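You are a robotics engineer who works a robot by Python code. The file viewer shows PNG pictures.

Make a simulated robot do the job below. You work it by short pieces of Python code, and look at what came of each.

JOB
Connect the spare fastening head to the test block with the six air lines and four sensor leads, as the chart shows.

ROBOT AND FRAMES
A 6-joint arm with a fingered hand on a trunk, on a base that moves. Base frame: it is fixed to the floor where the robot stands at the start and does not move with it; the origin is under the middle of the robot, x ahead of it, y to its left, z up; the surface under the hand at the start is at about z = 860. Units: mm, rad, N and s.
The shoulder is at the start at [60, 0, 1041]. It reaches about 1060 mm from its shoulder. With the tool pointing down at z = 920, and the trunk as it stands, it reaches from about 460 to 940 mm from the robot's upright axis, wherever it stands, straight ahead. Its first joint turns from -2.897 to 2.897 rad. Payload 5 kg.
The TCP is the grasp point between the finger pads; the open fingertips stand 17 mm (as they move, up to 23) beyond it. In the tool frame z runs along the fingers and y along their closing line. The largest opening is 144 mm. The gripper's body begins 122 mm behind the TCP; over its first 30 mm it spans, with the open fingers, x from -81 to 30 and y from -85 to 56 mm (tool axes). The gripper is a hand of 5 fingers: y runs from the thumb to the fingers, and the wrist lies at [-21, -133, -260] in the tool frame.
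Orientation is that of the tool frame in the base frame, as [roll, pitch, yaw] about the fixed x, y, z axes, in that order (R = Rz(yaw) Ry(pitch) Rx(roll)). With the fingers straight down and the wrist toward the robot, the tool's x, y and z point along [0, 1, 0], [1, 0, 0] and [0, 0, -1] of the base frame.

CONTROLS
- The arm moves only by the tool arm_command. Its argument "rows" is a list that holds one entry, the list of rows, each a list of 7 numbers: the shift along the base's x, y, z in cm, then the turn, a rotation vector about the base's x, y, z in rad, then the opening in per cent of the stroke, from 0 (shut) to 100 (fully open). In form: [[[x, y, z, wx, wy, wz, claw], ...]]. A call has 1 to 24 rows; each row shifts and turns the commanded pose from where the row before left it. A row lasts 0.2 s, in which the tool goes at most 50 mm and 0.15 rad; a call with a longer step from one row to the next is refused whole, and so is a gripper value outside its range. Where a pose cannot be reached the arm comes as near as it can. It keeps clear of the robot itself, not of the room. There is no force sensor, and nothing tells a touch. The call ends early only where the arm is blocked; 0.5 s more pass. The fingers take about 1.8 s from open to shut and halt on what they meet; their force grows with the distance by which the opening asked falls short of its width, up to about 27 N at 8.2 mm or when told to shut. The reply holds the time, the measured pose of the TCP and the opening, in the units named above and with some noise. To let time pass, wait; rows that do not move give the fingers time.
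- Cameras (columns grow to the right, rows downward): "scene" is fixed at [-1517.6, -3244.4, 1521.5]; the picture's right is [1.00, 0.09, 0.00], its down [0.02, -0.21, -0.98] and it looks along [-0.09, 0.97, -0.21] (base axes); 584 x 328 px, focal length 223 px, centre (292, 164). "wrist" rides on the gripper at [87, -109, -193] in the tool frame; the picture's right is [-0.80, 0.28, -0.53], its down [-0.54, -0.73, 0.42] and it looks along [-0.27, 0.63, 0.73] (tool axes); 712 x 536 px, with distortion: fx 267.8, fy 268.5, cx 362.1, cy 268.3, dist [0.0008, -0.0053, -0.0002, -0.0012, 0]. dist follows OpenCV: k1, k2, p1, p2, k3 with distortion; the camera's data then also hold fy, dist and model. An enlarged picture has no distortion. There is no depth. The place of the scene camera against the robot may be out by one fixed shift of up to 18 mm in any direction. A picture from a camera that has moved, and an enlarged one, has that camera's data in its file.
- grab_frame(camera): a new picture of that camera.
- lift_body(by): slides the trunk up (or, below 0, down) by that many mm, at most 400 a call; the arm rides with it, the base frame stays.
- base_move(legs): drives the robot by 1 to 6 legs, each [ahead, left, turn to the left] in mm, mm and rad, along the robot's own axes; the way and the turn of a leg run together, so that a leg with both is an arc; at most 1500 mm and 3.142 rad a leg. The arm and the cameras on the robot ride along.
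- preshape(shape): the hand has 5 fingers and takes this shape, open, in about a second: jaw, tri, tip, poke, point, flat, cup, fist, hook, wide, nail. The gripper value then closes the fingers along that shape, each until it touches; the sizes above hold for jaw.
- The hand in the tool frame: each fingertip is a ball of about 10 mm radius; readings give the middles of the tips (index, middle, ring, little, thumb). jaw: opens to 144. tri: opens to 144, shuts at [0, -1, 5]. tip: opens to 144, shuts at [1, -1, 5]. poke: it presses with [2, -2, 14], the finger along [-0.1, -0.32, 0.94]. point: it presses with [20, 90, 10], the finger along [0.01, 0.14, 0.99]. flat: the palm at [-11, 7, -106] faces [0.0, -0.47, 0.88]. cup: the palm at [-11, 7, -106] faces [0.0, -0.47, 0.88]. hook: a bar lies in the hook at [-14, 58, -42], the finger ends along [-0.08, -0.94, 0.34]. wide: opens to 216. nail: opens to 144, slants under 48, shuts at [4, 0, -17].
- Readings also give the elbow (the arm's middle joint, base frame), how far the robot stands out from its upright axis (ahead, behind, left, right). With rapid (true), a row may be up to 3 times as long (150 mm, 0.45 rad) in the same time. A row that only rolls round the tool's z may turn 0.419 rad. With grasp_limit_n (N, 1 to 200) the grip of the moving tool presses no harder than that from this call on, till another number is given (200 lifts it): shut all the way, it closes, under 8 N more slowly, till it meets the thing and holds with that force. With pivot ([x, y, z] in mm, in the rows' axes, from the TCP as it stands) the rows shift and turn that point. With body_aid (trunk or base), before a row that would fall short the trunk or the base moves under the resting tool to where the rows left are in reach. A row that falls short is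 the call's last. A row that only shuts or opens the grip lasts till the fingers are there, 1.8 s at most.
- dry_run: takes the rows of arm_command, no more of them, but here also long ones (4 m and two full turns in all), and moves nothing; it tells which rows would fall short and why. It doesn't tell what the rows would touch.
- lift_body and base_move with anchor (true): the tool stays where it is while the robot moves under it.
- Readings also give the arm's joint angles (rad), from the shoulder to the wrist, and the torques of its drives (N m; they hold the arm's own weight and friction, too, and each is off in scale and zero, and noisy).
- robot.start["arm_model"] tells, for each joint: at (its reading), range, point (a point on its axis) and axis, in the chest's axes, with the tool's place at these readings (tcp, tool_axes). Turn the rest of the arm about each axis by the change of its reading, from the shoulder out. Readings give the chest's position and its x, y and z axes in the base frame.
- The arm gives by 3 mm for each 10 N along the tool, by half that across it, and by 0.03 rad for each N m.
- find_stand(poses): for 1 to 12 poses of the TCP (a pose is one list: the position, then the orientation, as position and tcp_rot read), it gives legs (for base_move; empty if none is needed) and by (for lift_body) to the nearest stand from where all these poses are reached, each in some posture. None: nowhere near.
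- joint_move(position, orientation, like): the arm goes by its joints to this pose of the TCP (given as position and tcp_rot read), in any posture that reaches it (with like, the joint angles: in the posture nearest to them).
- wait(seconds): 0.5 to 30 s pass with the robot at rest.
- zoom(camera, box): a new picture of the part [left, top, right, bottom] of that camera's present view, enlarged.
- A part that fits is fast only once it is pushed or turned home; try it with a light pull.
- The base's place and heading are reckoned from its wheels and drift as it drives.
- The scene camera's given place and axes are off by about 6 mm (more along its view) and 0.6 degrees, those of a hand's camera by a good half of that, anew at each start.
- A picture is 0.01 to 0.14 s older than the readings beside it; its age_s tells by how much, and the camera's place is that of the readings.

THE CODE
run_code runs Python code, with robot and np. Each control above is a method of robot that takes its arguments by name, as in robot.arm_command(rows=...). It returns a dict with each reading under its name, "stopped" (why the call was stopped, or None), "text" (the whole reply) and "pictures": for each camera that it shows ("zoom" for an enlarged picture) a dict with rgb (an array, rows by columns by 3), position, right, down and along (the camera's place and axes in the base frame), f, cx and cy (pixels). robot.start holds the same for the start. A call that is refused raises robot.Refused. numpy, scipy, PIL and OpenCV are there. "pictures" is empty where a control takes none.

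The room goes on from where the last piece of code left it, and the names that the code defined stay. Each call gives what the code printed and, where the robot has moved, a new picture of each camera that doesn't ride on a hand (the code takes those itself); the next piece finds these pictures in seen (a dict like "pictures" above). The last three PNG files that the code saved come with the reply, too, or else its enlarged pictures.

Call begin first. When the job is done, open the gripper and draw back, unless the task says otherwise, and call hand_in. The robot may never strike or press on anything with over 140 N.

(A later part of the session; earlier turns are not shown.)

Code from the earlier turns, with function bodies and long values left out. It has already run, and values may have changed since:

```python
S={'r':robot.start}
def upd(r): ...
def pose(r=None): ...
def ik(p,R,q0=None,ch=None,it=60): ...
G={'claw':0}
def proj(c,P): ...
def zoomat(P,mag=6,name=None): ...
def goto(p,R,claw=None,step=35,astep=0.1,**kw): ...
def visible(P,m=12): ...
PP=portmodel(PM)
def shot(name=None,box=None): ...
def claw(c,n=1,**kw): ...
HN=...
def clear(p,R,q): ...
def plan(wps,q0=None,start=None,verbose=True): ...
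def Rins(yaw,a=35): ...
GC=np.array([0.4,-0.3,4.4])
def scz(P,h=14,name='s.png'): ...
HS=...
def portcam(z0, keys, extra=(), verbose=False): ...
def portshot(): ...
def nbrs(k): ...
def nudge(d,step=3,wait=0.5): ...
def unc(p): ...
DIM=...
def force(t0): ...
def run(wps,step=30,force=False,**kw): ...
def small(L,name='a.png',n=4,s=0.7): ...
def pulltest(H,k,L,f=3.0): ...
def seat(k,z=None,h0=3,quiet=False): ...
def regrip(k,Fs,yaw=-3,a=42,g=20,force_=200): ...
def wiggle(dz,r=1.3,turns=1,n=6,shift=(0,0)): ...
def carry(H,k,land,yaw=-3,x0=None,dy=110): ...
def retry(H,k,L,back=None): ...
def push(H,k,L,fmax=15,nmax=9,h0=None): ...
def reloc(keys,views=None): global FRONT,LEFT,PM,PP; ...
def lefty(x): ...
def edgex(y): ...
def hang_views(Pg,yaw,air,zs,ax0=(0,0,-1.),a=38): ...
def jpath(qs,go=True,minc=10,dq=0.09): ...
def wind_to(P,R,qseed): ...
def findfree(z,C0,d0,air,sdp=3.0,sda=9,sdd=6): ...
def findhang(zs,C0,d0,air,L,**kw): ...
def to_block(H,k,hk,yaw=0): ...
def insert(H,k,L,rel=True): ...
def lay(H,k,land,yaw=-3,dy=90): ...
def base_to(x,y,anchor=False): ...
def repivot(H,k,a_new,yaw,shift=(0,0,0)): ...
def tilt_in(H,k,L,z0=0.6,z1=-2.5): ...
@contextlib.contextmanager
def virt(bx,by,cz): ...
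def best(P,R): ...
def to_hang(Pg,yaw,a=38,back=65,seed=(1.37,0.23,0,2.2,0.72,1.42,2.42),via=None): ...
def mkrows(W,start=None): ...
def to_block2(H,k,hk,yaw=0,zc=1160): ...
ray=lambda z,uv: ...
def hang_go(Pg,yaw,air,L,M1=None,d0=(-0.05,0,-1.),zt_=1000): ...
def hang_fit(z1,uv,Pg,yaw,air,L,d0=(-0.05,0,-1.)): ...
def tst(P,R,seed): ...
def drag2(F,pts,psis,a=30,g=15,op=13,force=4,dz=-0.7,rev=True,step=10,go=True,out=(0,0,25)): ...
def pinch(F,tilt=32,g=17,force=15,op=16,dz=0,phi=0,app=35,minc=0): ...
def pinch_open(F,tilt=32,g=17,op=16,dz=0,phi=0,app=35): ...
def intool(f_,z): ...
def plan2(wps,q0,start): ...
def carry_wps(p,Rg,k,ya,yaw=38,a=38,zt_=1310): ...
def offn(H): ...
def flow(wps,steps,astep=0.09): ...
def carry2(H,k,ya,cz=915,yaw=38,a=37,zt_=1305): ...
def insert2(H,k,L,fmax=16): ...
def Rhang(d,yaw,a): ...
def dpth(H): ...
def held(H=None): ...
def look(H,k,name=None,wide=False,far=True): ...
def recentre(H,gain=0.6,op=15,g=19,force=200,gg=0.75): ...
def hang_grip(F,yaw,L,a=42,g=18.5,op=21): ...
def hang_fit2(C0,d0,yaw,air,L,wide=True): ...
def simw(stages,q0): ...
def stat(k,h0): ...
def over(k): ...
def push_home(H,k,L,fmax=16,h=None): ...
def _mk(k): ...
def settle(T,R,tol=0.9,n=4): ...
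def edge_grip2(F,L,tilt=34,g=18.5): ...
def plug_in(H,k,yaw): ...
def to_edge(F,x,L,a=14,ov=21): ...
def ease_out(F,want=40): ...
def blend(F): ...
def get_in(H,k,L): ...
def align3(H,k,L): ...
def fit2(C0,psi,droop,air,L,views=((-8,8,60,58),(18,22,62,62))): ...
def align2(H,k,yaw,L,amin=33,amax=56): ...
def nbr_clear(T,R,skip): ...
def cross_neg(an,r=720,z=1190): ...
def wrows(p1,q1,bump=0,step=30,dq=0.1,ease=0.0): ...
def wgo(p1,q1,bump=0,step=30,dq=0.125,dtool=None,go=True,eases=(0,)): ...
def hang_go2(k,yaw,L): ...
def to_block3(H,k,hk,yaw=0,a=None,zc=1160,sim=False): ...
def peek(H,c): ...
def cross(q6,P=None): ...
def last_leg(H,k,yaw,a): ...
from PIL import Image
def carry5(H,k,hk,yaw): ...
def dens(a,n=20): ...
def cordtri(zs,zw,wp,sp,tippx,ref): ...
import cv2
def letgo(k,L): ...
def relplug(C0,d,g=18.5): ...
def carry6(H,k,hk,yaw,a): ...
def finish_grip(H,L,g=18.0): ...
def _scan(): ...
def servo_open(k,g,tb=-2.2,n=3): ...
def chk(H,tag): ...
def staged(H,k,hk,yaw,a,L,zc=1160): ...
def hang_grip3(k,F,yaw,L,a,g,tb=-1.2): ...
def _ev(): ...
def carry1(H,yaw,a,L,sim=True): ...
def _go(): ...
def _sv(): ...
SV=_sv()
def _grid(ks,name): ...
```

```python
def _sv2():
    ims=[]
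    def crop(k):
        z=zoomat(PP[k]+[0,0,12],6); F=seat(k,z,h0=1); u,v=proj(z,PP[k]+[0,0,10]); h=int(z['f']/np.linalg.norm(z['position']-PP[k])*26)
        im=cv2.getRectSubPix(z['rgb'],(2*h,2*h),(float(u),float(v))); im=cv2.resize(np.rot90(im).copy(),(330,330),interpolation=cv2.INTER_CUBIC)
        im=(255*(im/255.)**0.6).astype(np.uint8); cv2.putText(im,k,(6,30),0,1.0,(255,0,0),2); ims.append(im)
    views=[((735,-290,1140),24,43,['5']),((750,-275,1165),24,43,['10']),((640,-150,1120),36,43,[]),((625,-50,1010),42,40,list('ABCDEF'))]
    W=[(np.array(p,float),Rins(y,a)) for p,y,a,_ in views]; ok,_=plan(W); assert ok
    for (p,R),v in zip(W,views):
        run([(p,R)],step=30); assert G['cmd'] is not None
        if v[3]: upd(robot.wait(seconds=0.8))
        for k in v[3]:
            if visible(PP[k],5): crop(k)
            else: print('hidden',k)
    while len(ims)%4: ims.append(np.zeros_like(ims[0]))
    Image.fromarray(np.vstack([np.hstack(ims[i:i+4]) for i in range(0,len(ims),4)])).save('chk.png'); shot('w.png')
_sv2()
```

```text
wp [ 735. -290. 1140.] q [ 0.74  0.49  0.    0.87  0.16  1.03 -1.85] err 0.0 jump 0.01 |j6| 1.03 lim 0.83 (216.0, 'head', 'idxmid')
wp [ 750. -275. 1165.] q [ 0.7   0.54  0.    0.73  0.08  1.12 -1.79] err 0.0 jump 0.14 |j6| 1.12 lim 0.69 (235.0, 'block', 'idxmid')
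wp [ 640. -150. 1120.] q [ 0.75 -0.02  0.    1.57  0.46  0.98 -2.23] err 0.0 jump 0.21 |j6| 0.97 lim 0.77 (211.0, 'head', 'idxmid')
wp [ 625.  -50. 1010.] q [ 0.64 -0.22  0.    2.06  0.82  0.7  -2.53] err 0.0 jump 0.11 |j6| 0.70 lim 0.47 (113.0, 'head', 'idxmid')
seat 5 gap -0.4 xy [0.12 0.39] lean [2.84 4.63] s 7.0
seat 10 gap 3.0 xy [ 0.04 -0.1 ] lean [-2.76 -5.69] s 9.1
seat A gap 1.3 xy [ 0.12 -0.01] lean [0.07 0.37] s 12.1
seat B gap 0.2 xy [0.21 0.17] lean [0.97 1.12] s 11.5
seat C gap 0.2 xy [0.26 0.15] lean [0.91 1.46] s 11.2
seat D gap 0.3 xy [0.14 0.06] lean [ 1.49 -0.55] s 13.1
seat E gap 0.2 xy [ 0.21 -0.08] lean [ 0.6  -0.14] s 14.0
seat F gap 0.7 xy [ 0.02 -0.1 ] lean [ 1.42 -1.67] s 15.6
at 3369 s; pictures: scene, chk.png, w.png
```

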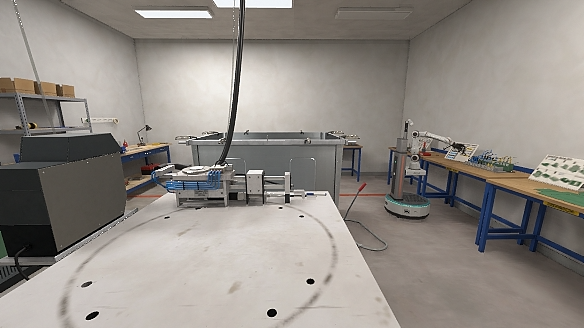

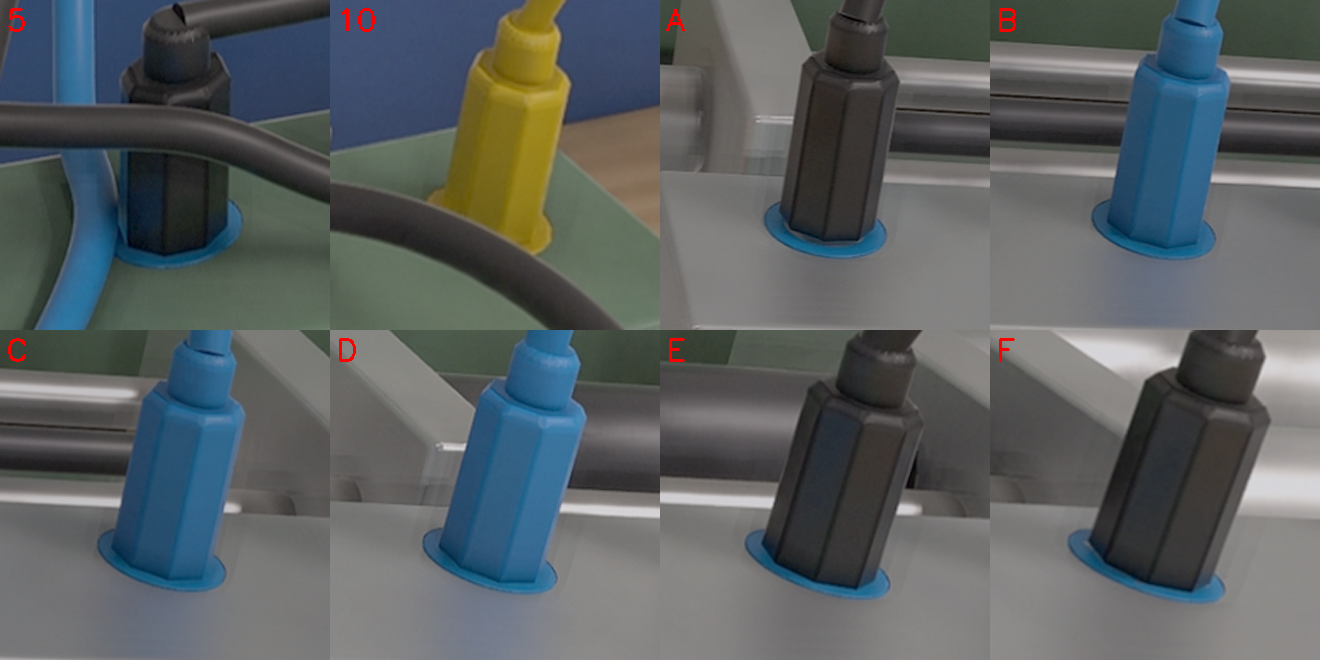

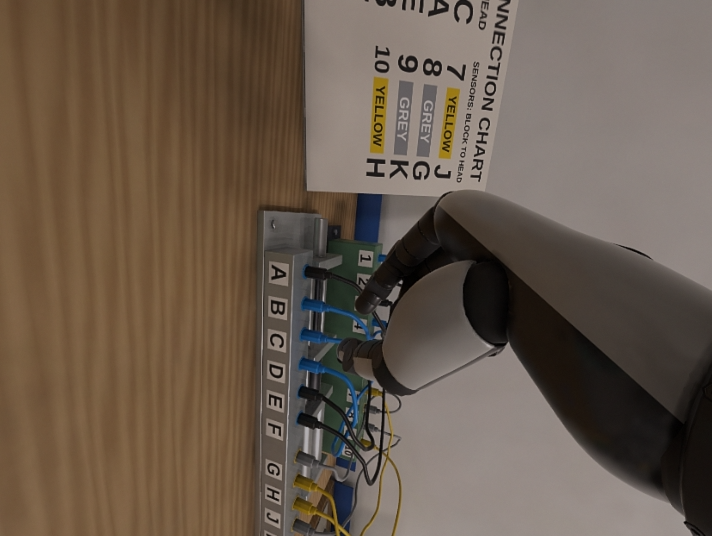

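```python
def _ev():
  for k,nb in (('A',['B']),('F',['E','G'])):
    for yaw in (-10,0,10,30,40,50,70,85):
        R=Rins(yaw,42); T=PP[k]+[0,0,17]-R@GC; q,e=ik(T,R,[0.4,0.2,0,1.7,-0.8 if yaw<25 else 0.8,0.6,-0.4 if yaw<25 else -2.2])
        Pn=T+HS[:,:3]@R.T; dd=[min(np.linalg.norm(Pn[i]-(PP[n]+[0,0,h]))-(7.5 if h<35 else 3)-HS[i,3] for h in (5,15,25,33,50,65) for n in nb) for i in range(len(Pn))]
        print(k,yaw,np.round(q,2),round(e,1),clear(T,R,q)[:2],'nb',round(min(dd)),HN[int(np.argmin(dd))])
_ev()
```

```text
A -10 [ 0.08  0.21  0.    1.78 -1.41  0.89  0.29] 0.0 [(6.0, 'head', 'idxmid'), (66.0, 'chart', 'idxmcp')] nb 25 idx
A 0 [ 0.13  0.12  0.    1.88 -1.36  0.66  0.26] 0.0 [(6.0, 'head', 'idxmid'), (69.0, 'chart', 'idxmcp')] nb 28 idx
A 10 [ 0.2   0.06  0.    1.96 -1.26  0.42  0.16] 0.0 [(6.0, 'head', 'idxmid'), (73.0, 'table', 'thIP')] nb 27 thumb
A 30 [ 0.37 -0.    0.    2.03  0.74  0.18 -1.97] 0.0 [(6.0, 'head', 'idxmid'), (73.0, 'table', 'thIP')] nb 20 thumb
A 40 [ 0.46  0.01  0.    2.02  1.06  0.42 -2.55] 0.0 [(8.0, 'head', 'idxmid'), (73.0, 'table', 'thIP')] nb 16 thumb
A 50 [ 0.55  0.05  0.    1.97  1.04  0.68 -2.79] 0.0 [(14.0, 'head', 'idxmid'), (73.0, 'table', 'thIP')] nb 12 thumb
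A 70 [ 0.67  0.19  0.    1.81  0.83  1.16 -3.  ] 38.0 [(25.0, 'head', 'thIP'), (73.0, 'table', 'thIP')] nb 6 thumb
A 85 [ 0.72  0.32  0.    1.62  0.63  1.51 -3.  ] 102.4 [(23.0, 'head', 'thIP'), (73.0, 'table', 'thIP')] nb 3 thumb
F -10 [ 0.45  0.41  0.    1.5  -1.15  0.57  0.  ] 0.0 [(6.0, 'head', 'idxmid'), (73.0, 'table', 'thIP')] nb 12 thIP
F 0 [ 0.51  0.35  0.    1.58 -0.89  0.35 -0.25] 0.0 [(6.0, 'head', 'idxmid'), (73.0, 'table', 'thIP')] nb 19 thIP
F 10 [ 0.58  0.32  0.    1.63 -0.11  0.22 -1.07] 0.0 [(6.0, 'head', 'idxmid'), (73.0, 'table', 'thIP')] nb 23 idxmid
F 30 [ 0.72  0.34  0.    1.61  0.91  0.54 -2.48] 0.0 [(6.0, 'head', 'idxmid'), (73.0, 'table', 'thIP')] nb 8 idxmid
F 40 [ 0.78  0.38  0.    1.54  0.9   0.78 -2.71] 0.0 [(8.0, 'head', 'idxmid'), (73.0, 'table', 'thIP')] nb 2 idxmid
F 50 [ 0.84  0.45  0.    1.44  0.82  1.03 -2.88] 0.0 [(13.0, 'head', 'idxmid'), (73.0, 'table', 'thIP')] nb -3 idxmid
F 70 [ 0.9   0.66  0.    1.12  0.59  1.53 -3.  ] 49.1 [(25.0, 'head', 'thIP'), (73.0, 'table', 'thIP')] nb -2 midPIP
F 85 [ 0.92  0.9   0.    0.71  0.36  1.97 -3.  ] 110.0 [(23.0, 'head', 'thIP'), (73.0, 'table', 'thIP')] nb 3 midPIP
at 3369 s; pictures: none, as the robot has not moved
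```

```python
def _go():
    R=Rins(0,42); T=PP['A']+[0,0,20]-R@GC; back=-R[:,2]
    W=[(np.array([625,-40,1100.]),Rins(42,42)),(np.array([660,10,1100.]),R),(T+back*45+[0,0,50],R),(T+back*45,R)]
    ok,_=plan(W); assert ok; run(W,step=25); assert G['cmd'] is not None; upd(robot.wait(seconds=0.7))
_go(); Fs=seat('A',h0=1); small([Fs['im']],n=1,s=1); shot('w.png')
```

```text
wp [ 625.  -40. 1100.] q [ 0.62 -0.23  0.    1.83  0.51  0.9  -2.25] err 0.0 jump 0.13 |j6| 0.76 lim 0.58 (142.0, 'head', 'idxmid')
wp [ 660.   10. 1100.] q [ 0.07 -0.09  0.    1.7  -1.08  0.97 -0.29] err 0.0 jump 0.26 |j6| 0.62 lim 0.70 (178.0, 'head', 'idxmid')
wp [ 708.92    9.8  1013.63] q [ 0.06  0.06  0.    1.75 -1.2   0.84 -0.02] err 0.0 jump 0.09 |j6| 0.84 lim 0.81 (90.0, 'head', 'idxmid')
wp [708.92   9.8  963.63] q [ 0.06  0.09  0.    1.84 -1.3   0.76  0.16] err 0.0 jump 0.09 |j6| 0.76 lim 0.72 (41.0, 'head', 'idxmid')
seat A gap 1.3 xy [0.14 0.12] lean [1.38 1.71] s 12.7
at 3376 s; pictures: scene, a.png, w.png
```

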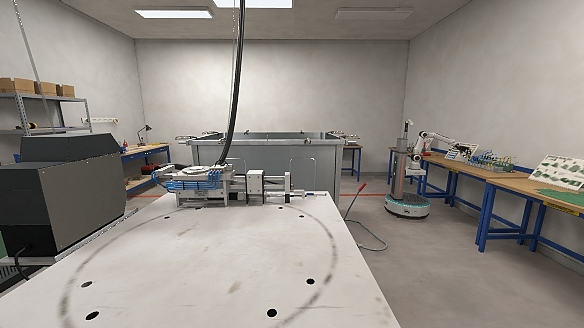

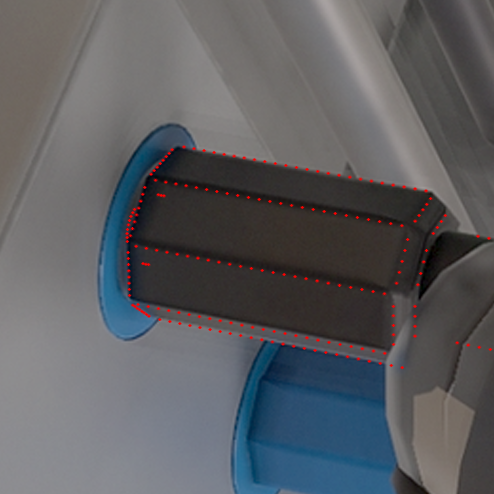

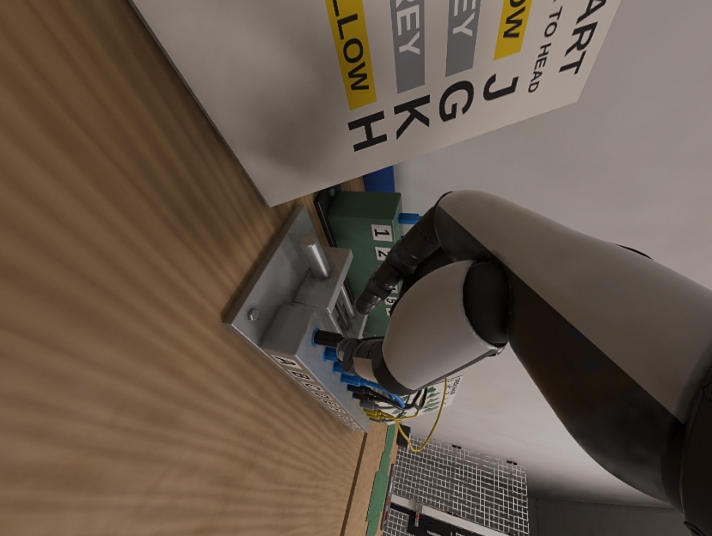

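```python
def repress(k,yaw=0,a=42,g=19):
    z=zoomat(PP[k]+[0,0,12],6); (pv,Rv_),c,obs=portcam(z,[k]+nbrs(k)); dv=(z['tool'][0]+z['tool'][1]@GC)-(pv+Rv_@GC); print('offset',dv); assert np.linalg.norm(dv)<6
    Fs=seat(k,z,h0=1); Fs=dict(Fs); Fs['O']=Fs['O']+dv*[1,1,0]
    t0=regrip(k,Fs,yaw=yaw,a=a,g=g); held(); print('over',over(k)-dv*[1,1,0]); ims=[]
    for i in range(8):
        fz=force(t0)[2]; wiggle(2.0 if fz<8 else 1.2,r=0.6); held(); f_=force(t0); F=seat(k,portshot(),h0=0.5,quiet=True); print('gap %.1f s %.1f'%(F['h'],F['s']),'F',f_,'z %.1f'%pose()[0][2])
        if f_[2]>12.5: break
    ims.append(F['im']); nudge([0,0,max(0,force(t0)[2]-3)/1.8],step=3); print('F',force(t0))
    claw(18,grasp_limit_n=200); p,R=G['cmd']; back=-R[:,2].copy(); goto(p+back*25,R,step=8); goto(p+back*55+[0,0,15],R,step=15); upd(robot.wait(seconds=0.8))
    F=seat(k,h0=0.5); ims.append(F['im']); small(ims,n=2,s=1); shot('w.png')
repress('A')
```

```text
offset [-1.16 -0.78  0.4 ]
seat A gap 1.2 xy [0.23 0.  ] lean [1.51 1.79] s 12.8
at [709.7 -25.7 934.2] 27.8 [ 1.4 23.1  4.8] [  0.4 -24.6   3.9] [ -1.35 -21.55 -16.75  -1.56  -0.7    0.36]
shut [710.  -25.  934.6] 10.6 [ 2.9 12.7  4.4] [  0.4 -14.9   4.6] [ -2.12 -21.36 -16.36  -1.37  -0.97   0.44]
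F [ 0.38 -1.43  0.34]
over [ 1.76  1.1  20.39]
gap 1.8 s 8.6 F [-1.05 -1.01  4.24] z 934.7
gap 1.6 s 8.8 F [-1.16 -1.45  7.36] z 934.6
gap 1.0 s 8.1 F [-1.54 -1.7   8.89] z 934.4
gap 1.0 s 8.5 F [-2.06 -2.35 10.38] z 934.2
gap 1.0 s 8.3 F [-2.08 -2.51 12.05] z 933.5
gap 0.9 s 8.6 F [-3.12 -2.91 14.19] z 933.2
F [-3.56 -3.13  6.28]
seat A gap 0.4 xy [0.34 0.1 ] lean [1.31 3.18] s 13.5
at 3400 s; pictures: scene, a.png, w.png
```

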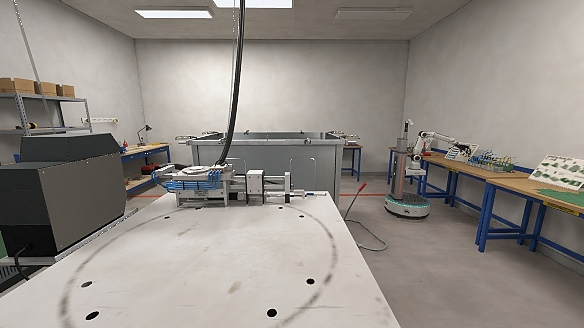

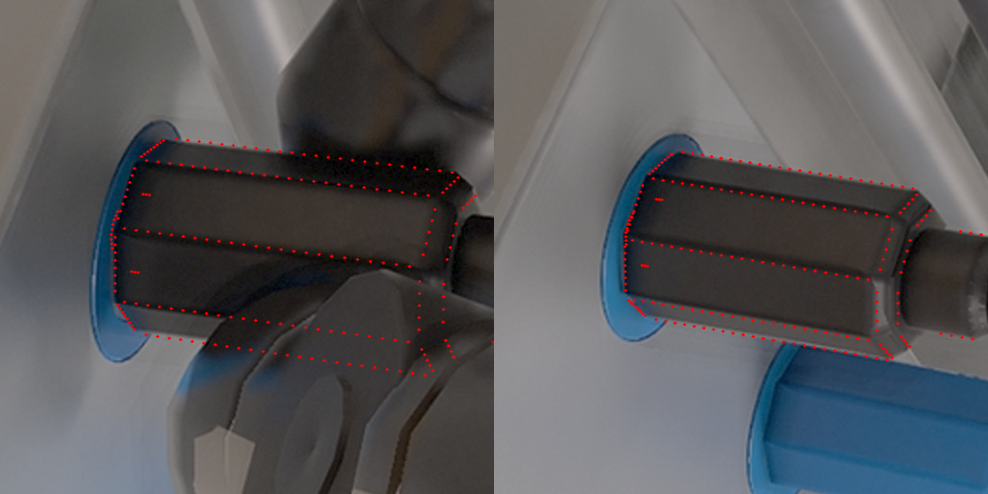

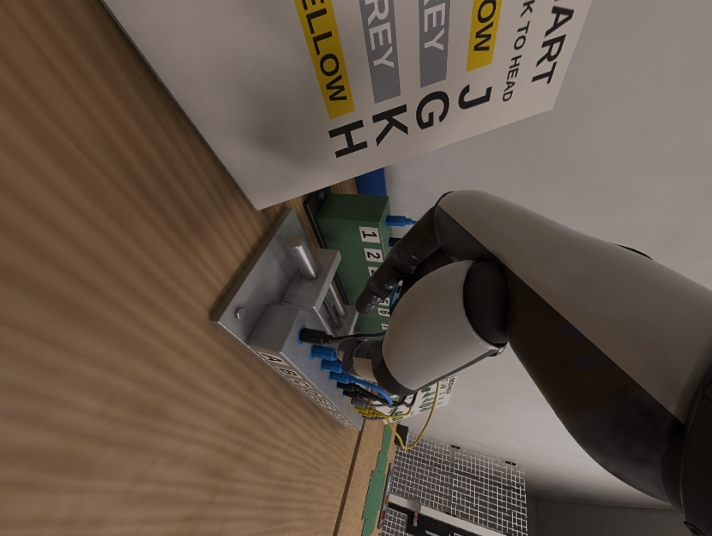

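```python
def _go():
    p,R=G['cmd']; W=[(p+[-10,10,60],R),(np.array([660,10,1130.]),R),(np.array([625,-40,1150.]),Rins(42,42))]
    ok,_=plan(W); assert ok; run(W,step=25); assert G['cmd'] is not None; upd(robot.wait(seconds=0.5))
    scz(np.array([720,-60,1000.]),h=18,name='s0.png')
    base_to(62,-75)
_go(); shot('w.png')
```

```text
wp [ 697.97   26.07 1042.56] q [ 0.03  0.01  0.    1.73 -1.18  0.91 -0.1 ] err 0.0 jump 0.10 |j6| 0.85 lim 0.79 (91.0, 'head', 'idxmid')
wp [ 660.   10. 1130.] q [ 0.07 -0.09  0.    1.62 -1.05  1.04 -0.38] err 0.0 jump 0.10 |j6| 0.95 lim 0.86 (142.0, 'chart', 'idxmid')
wp [ 625.  -40. 1150.] q [ 0.63 -0.21  0.    1.7   0.41  1.01 -2.17] err 0.0 jump 0.23 |j6| 0.73 lim 0.82 (201.0, 'chart', 'idxmid')
base [65.4, -74.4, -0.019] None [ 638.8 -344.8 1150.2]
at 3407 s; pictures: scene, s0.png, w.png
```

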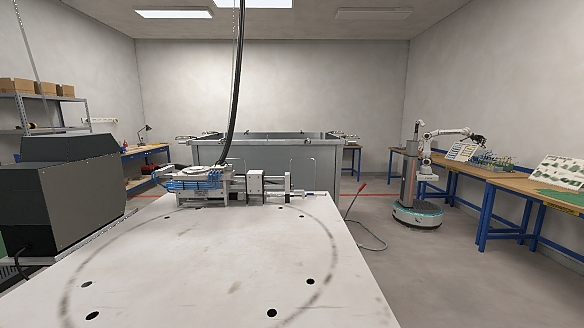

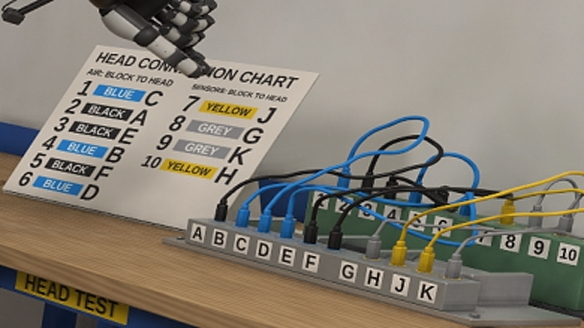

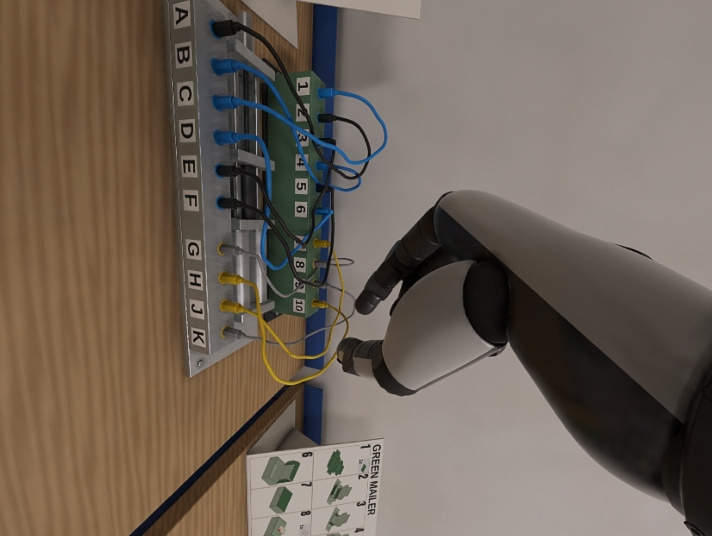

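```python
def _sv3():
    ims=[]
    def crop(k):
        z=zoomat(PP[k]+[0,0,12],6)
        try: seat(k,z,h0=1)
        except Exception as e: print(k,'fit failed',e)
        u,v=proj(z,PP[k]+[0,0,10]); h=int(z['f']/np.linalg.norm(z['position']-PP[k])*28)
        im=cv2.getRectSubPix(z['rgb'],(2*h,2*h),(float(u),float(v))); im=cv2.resize(np.rot90(im).copy(),(280,280),interpolation=cv2.INTER_CUBIC)
        im=(255*(im/255.)**0.7).astype(np.uint8); cv2.putText(im,k,(6,30),0,1.0,(255,0,0),2); ims.append(im)
    views=[((820,-410,1140),42,43,['6','7','8','9','10']),((620,-380,1140),42,43,[]),((605,-370,1050),42,41,list('FGHJK'))]
    W=[(np.array(p,float),Rins(y,a)) for p,y,a,_ in views]; ok,_=plan(W); assert ok
    for (p,R),v in zip(W,views):
        run([(p,R)],step=30); assert G['cmd'] is not None
        if v[3]: upd(robot.wait(seconds=0.8)); shot('w%s.png'%v[3][0])
        for k in v[3]:
            if visible(PP[k],5): crop(k)
            else: print('hidden',k)
    while len(ims)%5: ims.append(np.zeros_like(ims[0]))
    Image.fromarray(np.vstack([np.hstack(ims[i:i+5]) for i in range(0,len(ims),5)])).save('chk.png')
_sv3()
```

```text
wp [ 820. -410. 1140.] q [ 0.53  0.36  0.    1.05  0.28  1.03 -2.  ] err 0.0 jump 0.13 |j6| 0.97 lim 0.85 (195.0, 'block', 'idxmid')
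wp [ 620. -380. 1140.] q [ 0.73 -0.18  0.    1.69  0.46  1.09 -2.3 ] err 0.0 jump 0.11 |j6| 1.00 lim 0.70 (204.0, 'block', 'idxmid')
wp [ 605. -370. 1050.] q [ 0.74 -0.26  0.    2.    0.7   0.88 -2.51] err 0.0 jump 0.11 |j6| 0.88 lim 0.50 (168.0, 'head', 'idxmid')
seat 6 gap -2.1 xy [-0.44 -0.24] lean [-1.29  7.18] s 5.3
seat 7 gap -1.8 xy [-0.71  0.03] lean [-1.58  3.87] s 10.1
seat 8 gap 0.1 xy [0.01 0.17] lean [-2.17  2.21] s 8.3
seat 9 gap -0.1 xy [ 0.06 -0.2 ] lean [1.16 2.44] s 10.3
seat 10 gap 0.1 xy [ 0.22 -0.03] lean [ 0.57 -1.71] s 10.4
seat F gap 0.1 xy [ 0.17 -0.13] lean [ 1.64 -0.39] s 12.5
seat G gap 0.2 xy [0.06 0.2 ] lean [1.83 0.31] s 12.3
seat H gap 0.0 xy [ 0.1  -0.02] lean [-0.13  0.34] s 12.3
seat J gap -0.0 xy [ 0.1  -0.15] lean [1.84 1.41] s 10.6
seat K gap 0.3 xy [ 0.12 -0.07] lean [ 0.32 -0.96] s 13.2
at 3414 s; pictures: scene, w6.png, wF.png, chk.png
```

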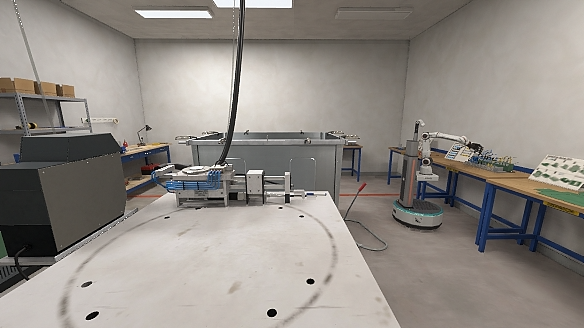

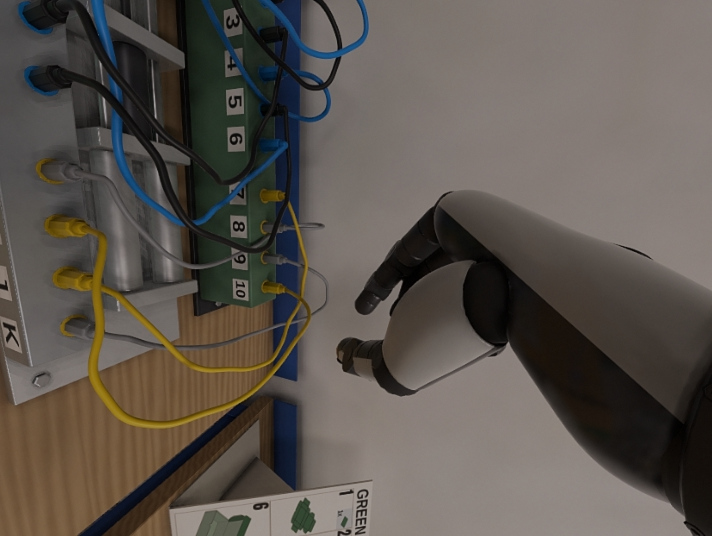

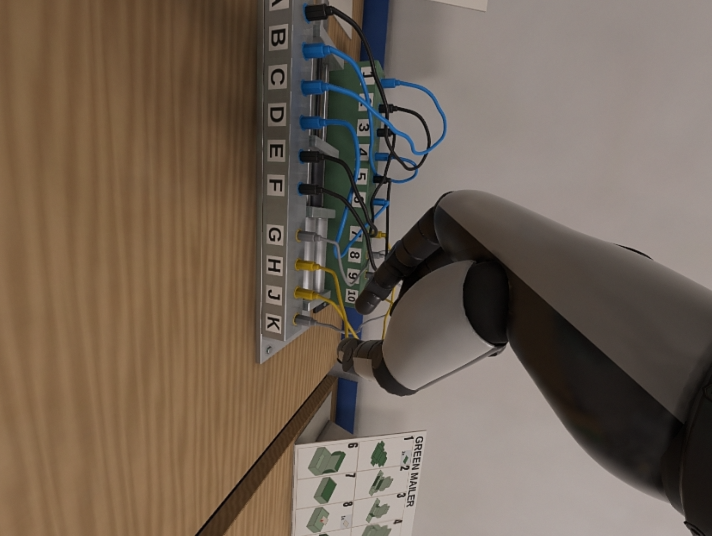

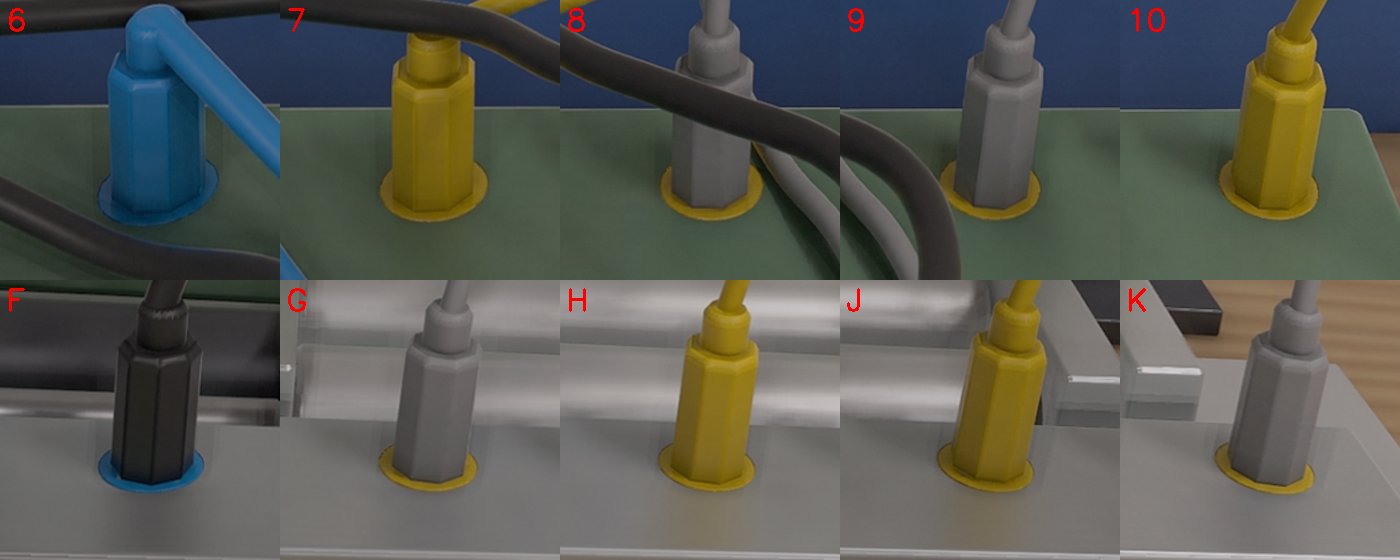

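```python
def _fin():
    p,R=G['cmd']; W=[(np.array([610,-370,1170.]),R)]; ok,_=plan(W); assert ok; run(W,step=25)
    claw(100,grasp_limit_n=200); base_to(-90,-75); upd(robot.wait(seconds=3.0)); print(pose()[0],S['r']['width'])
_fin(); shot('w.png'); scz(np.array([780,-180,960.]),h=21,name='s.png')
```

```text
wp [ 610. -370. 1170.] q [ 0.73 -0.22  0.    1.67  0.43  1.11 -2.28] err 0.0 jump 0.09 |j6| 0.93 lim 0.57 (194.0, 'head', 'idxmid')
base [-92.4, -82.1, -0.022] None [ 454.  -371.1 1171. ]
[ 453.9 -371.1 1171. ] 140.0
at 3425 s; pictures: scene, w.png, s.png
```

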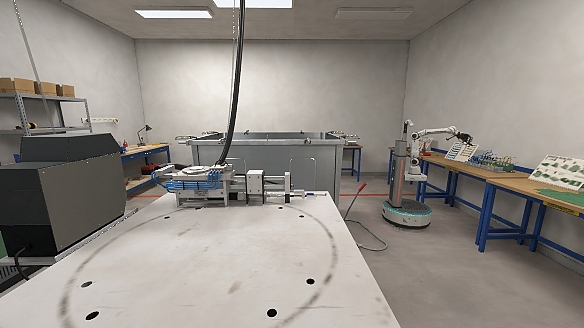

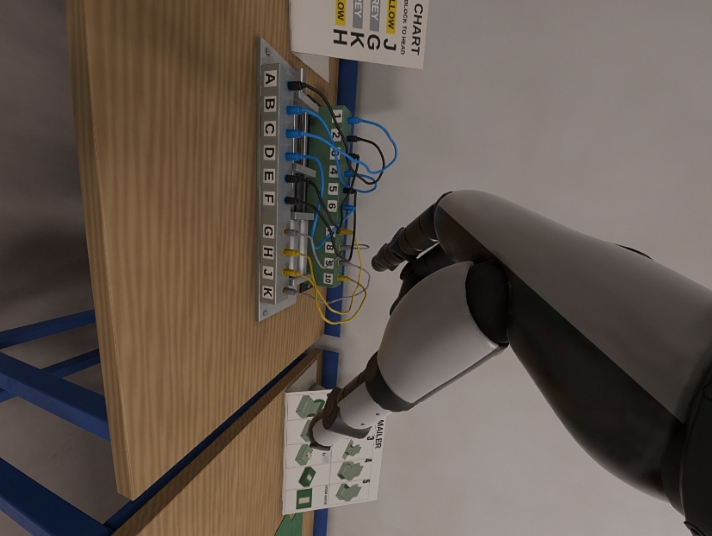

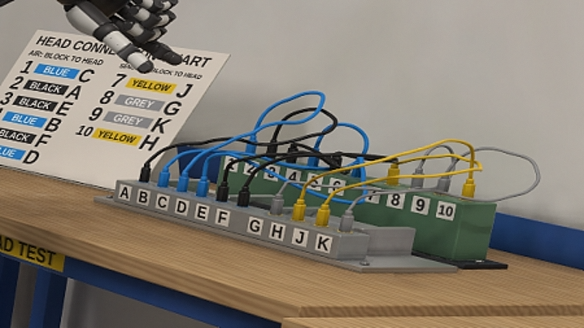

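Request:
hand_in()

```text
Handed in.
```

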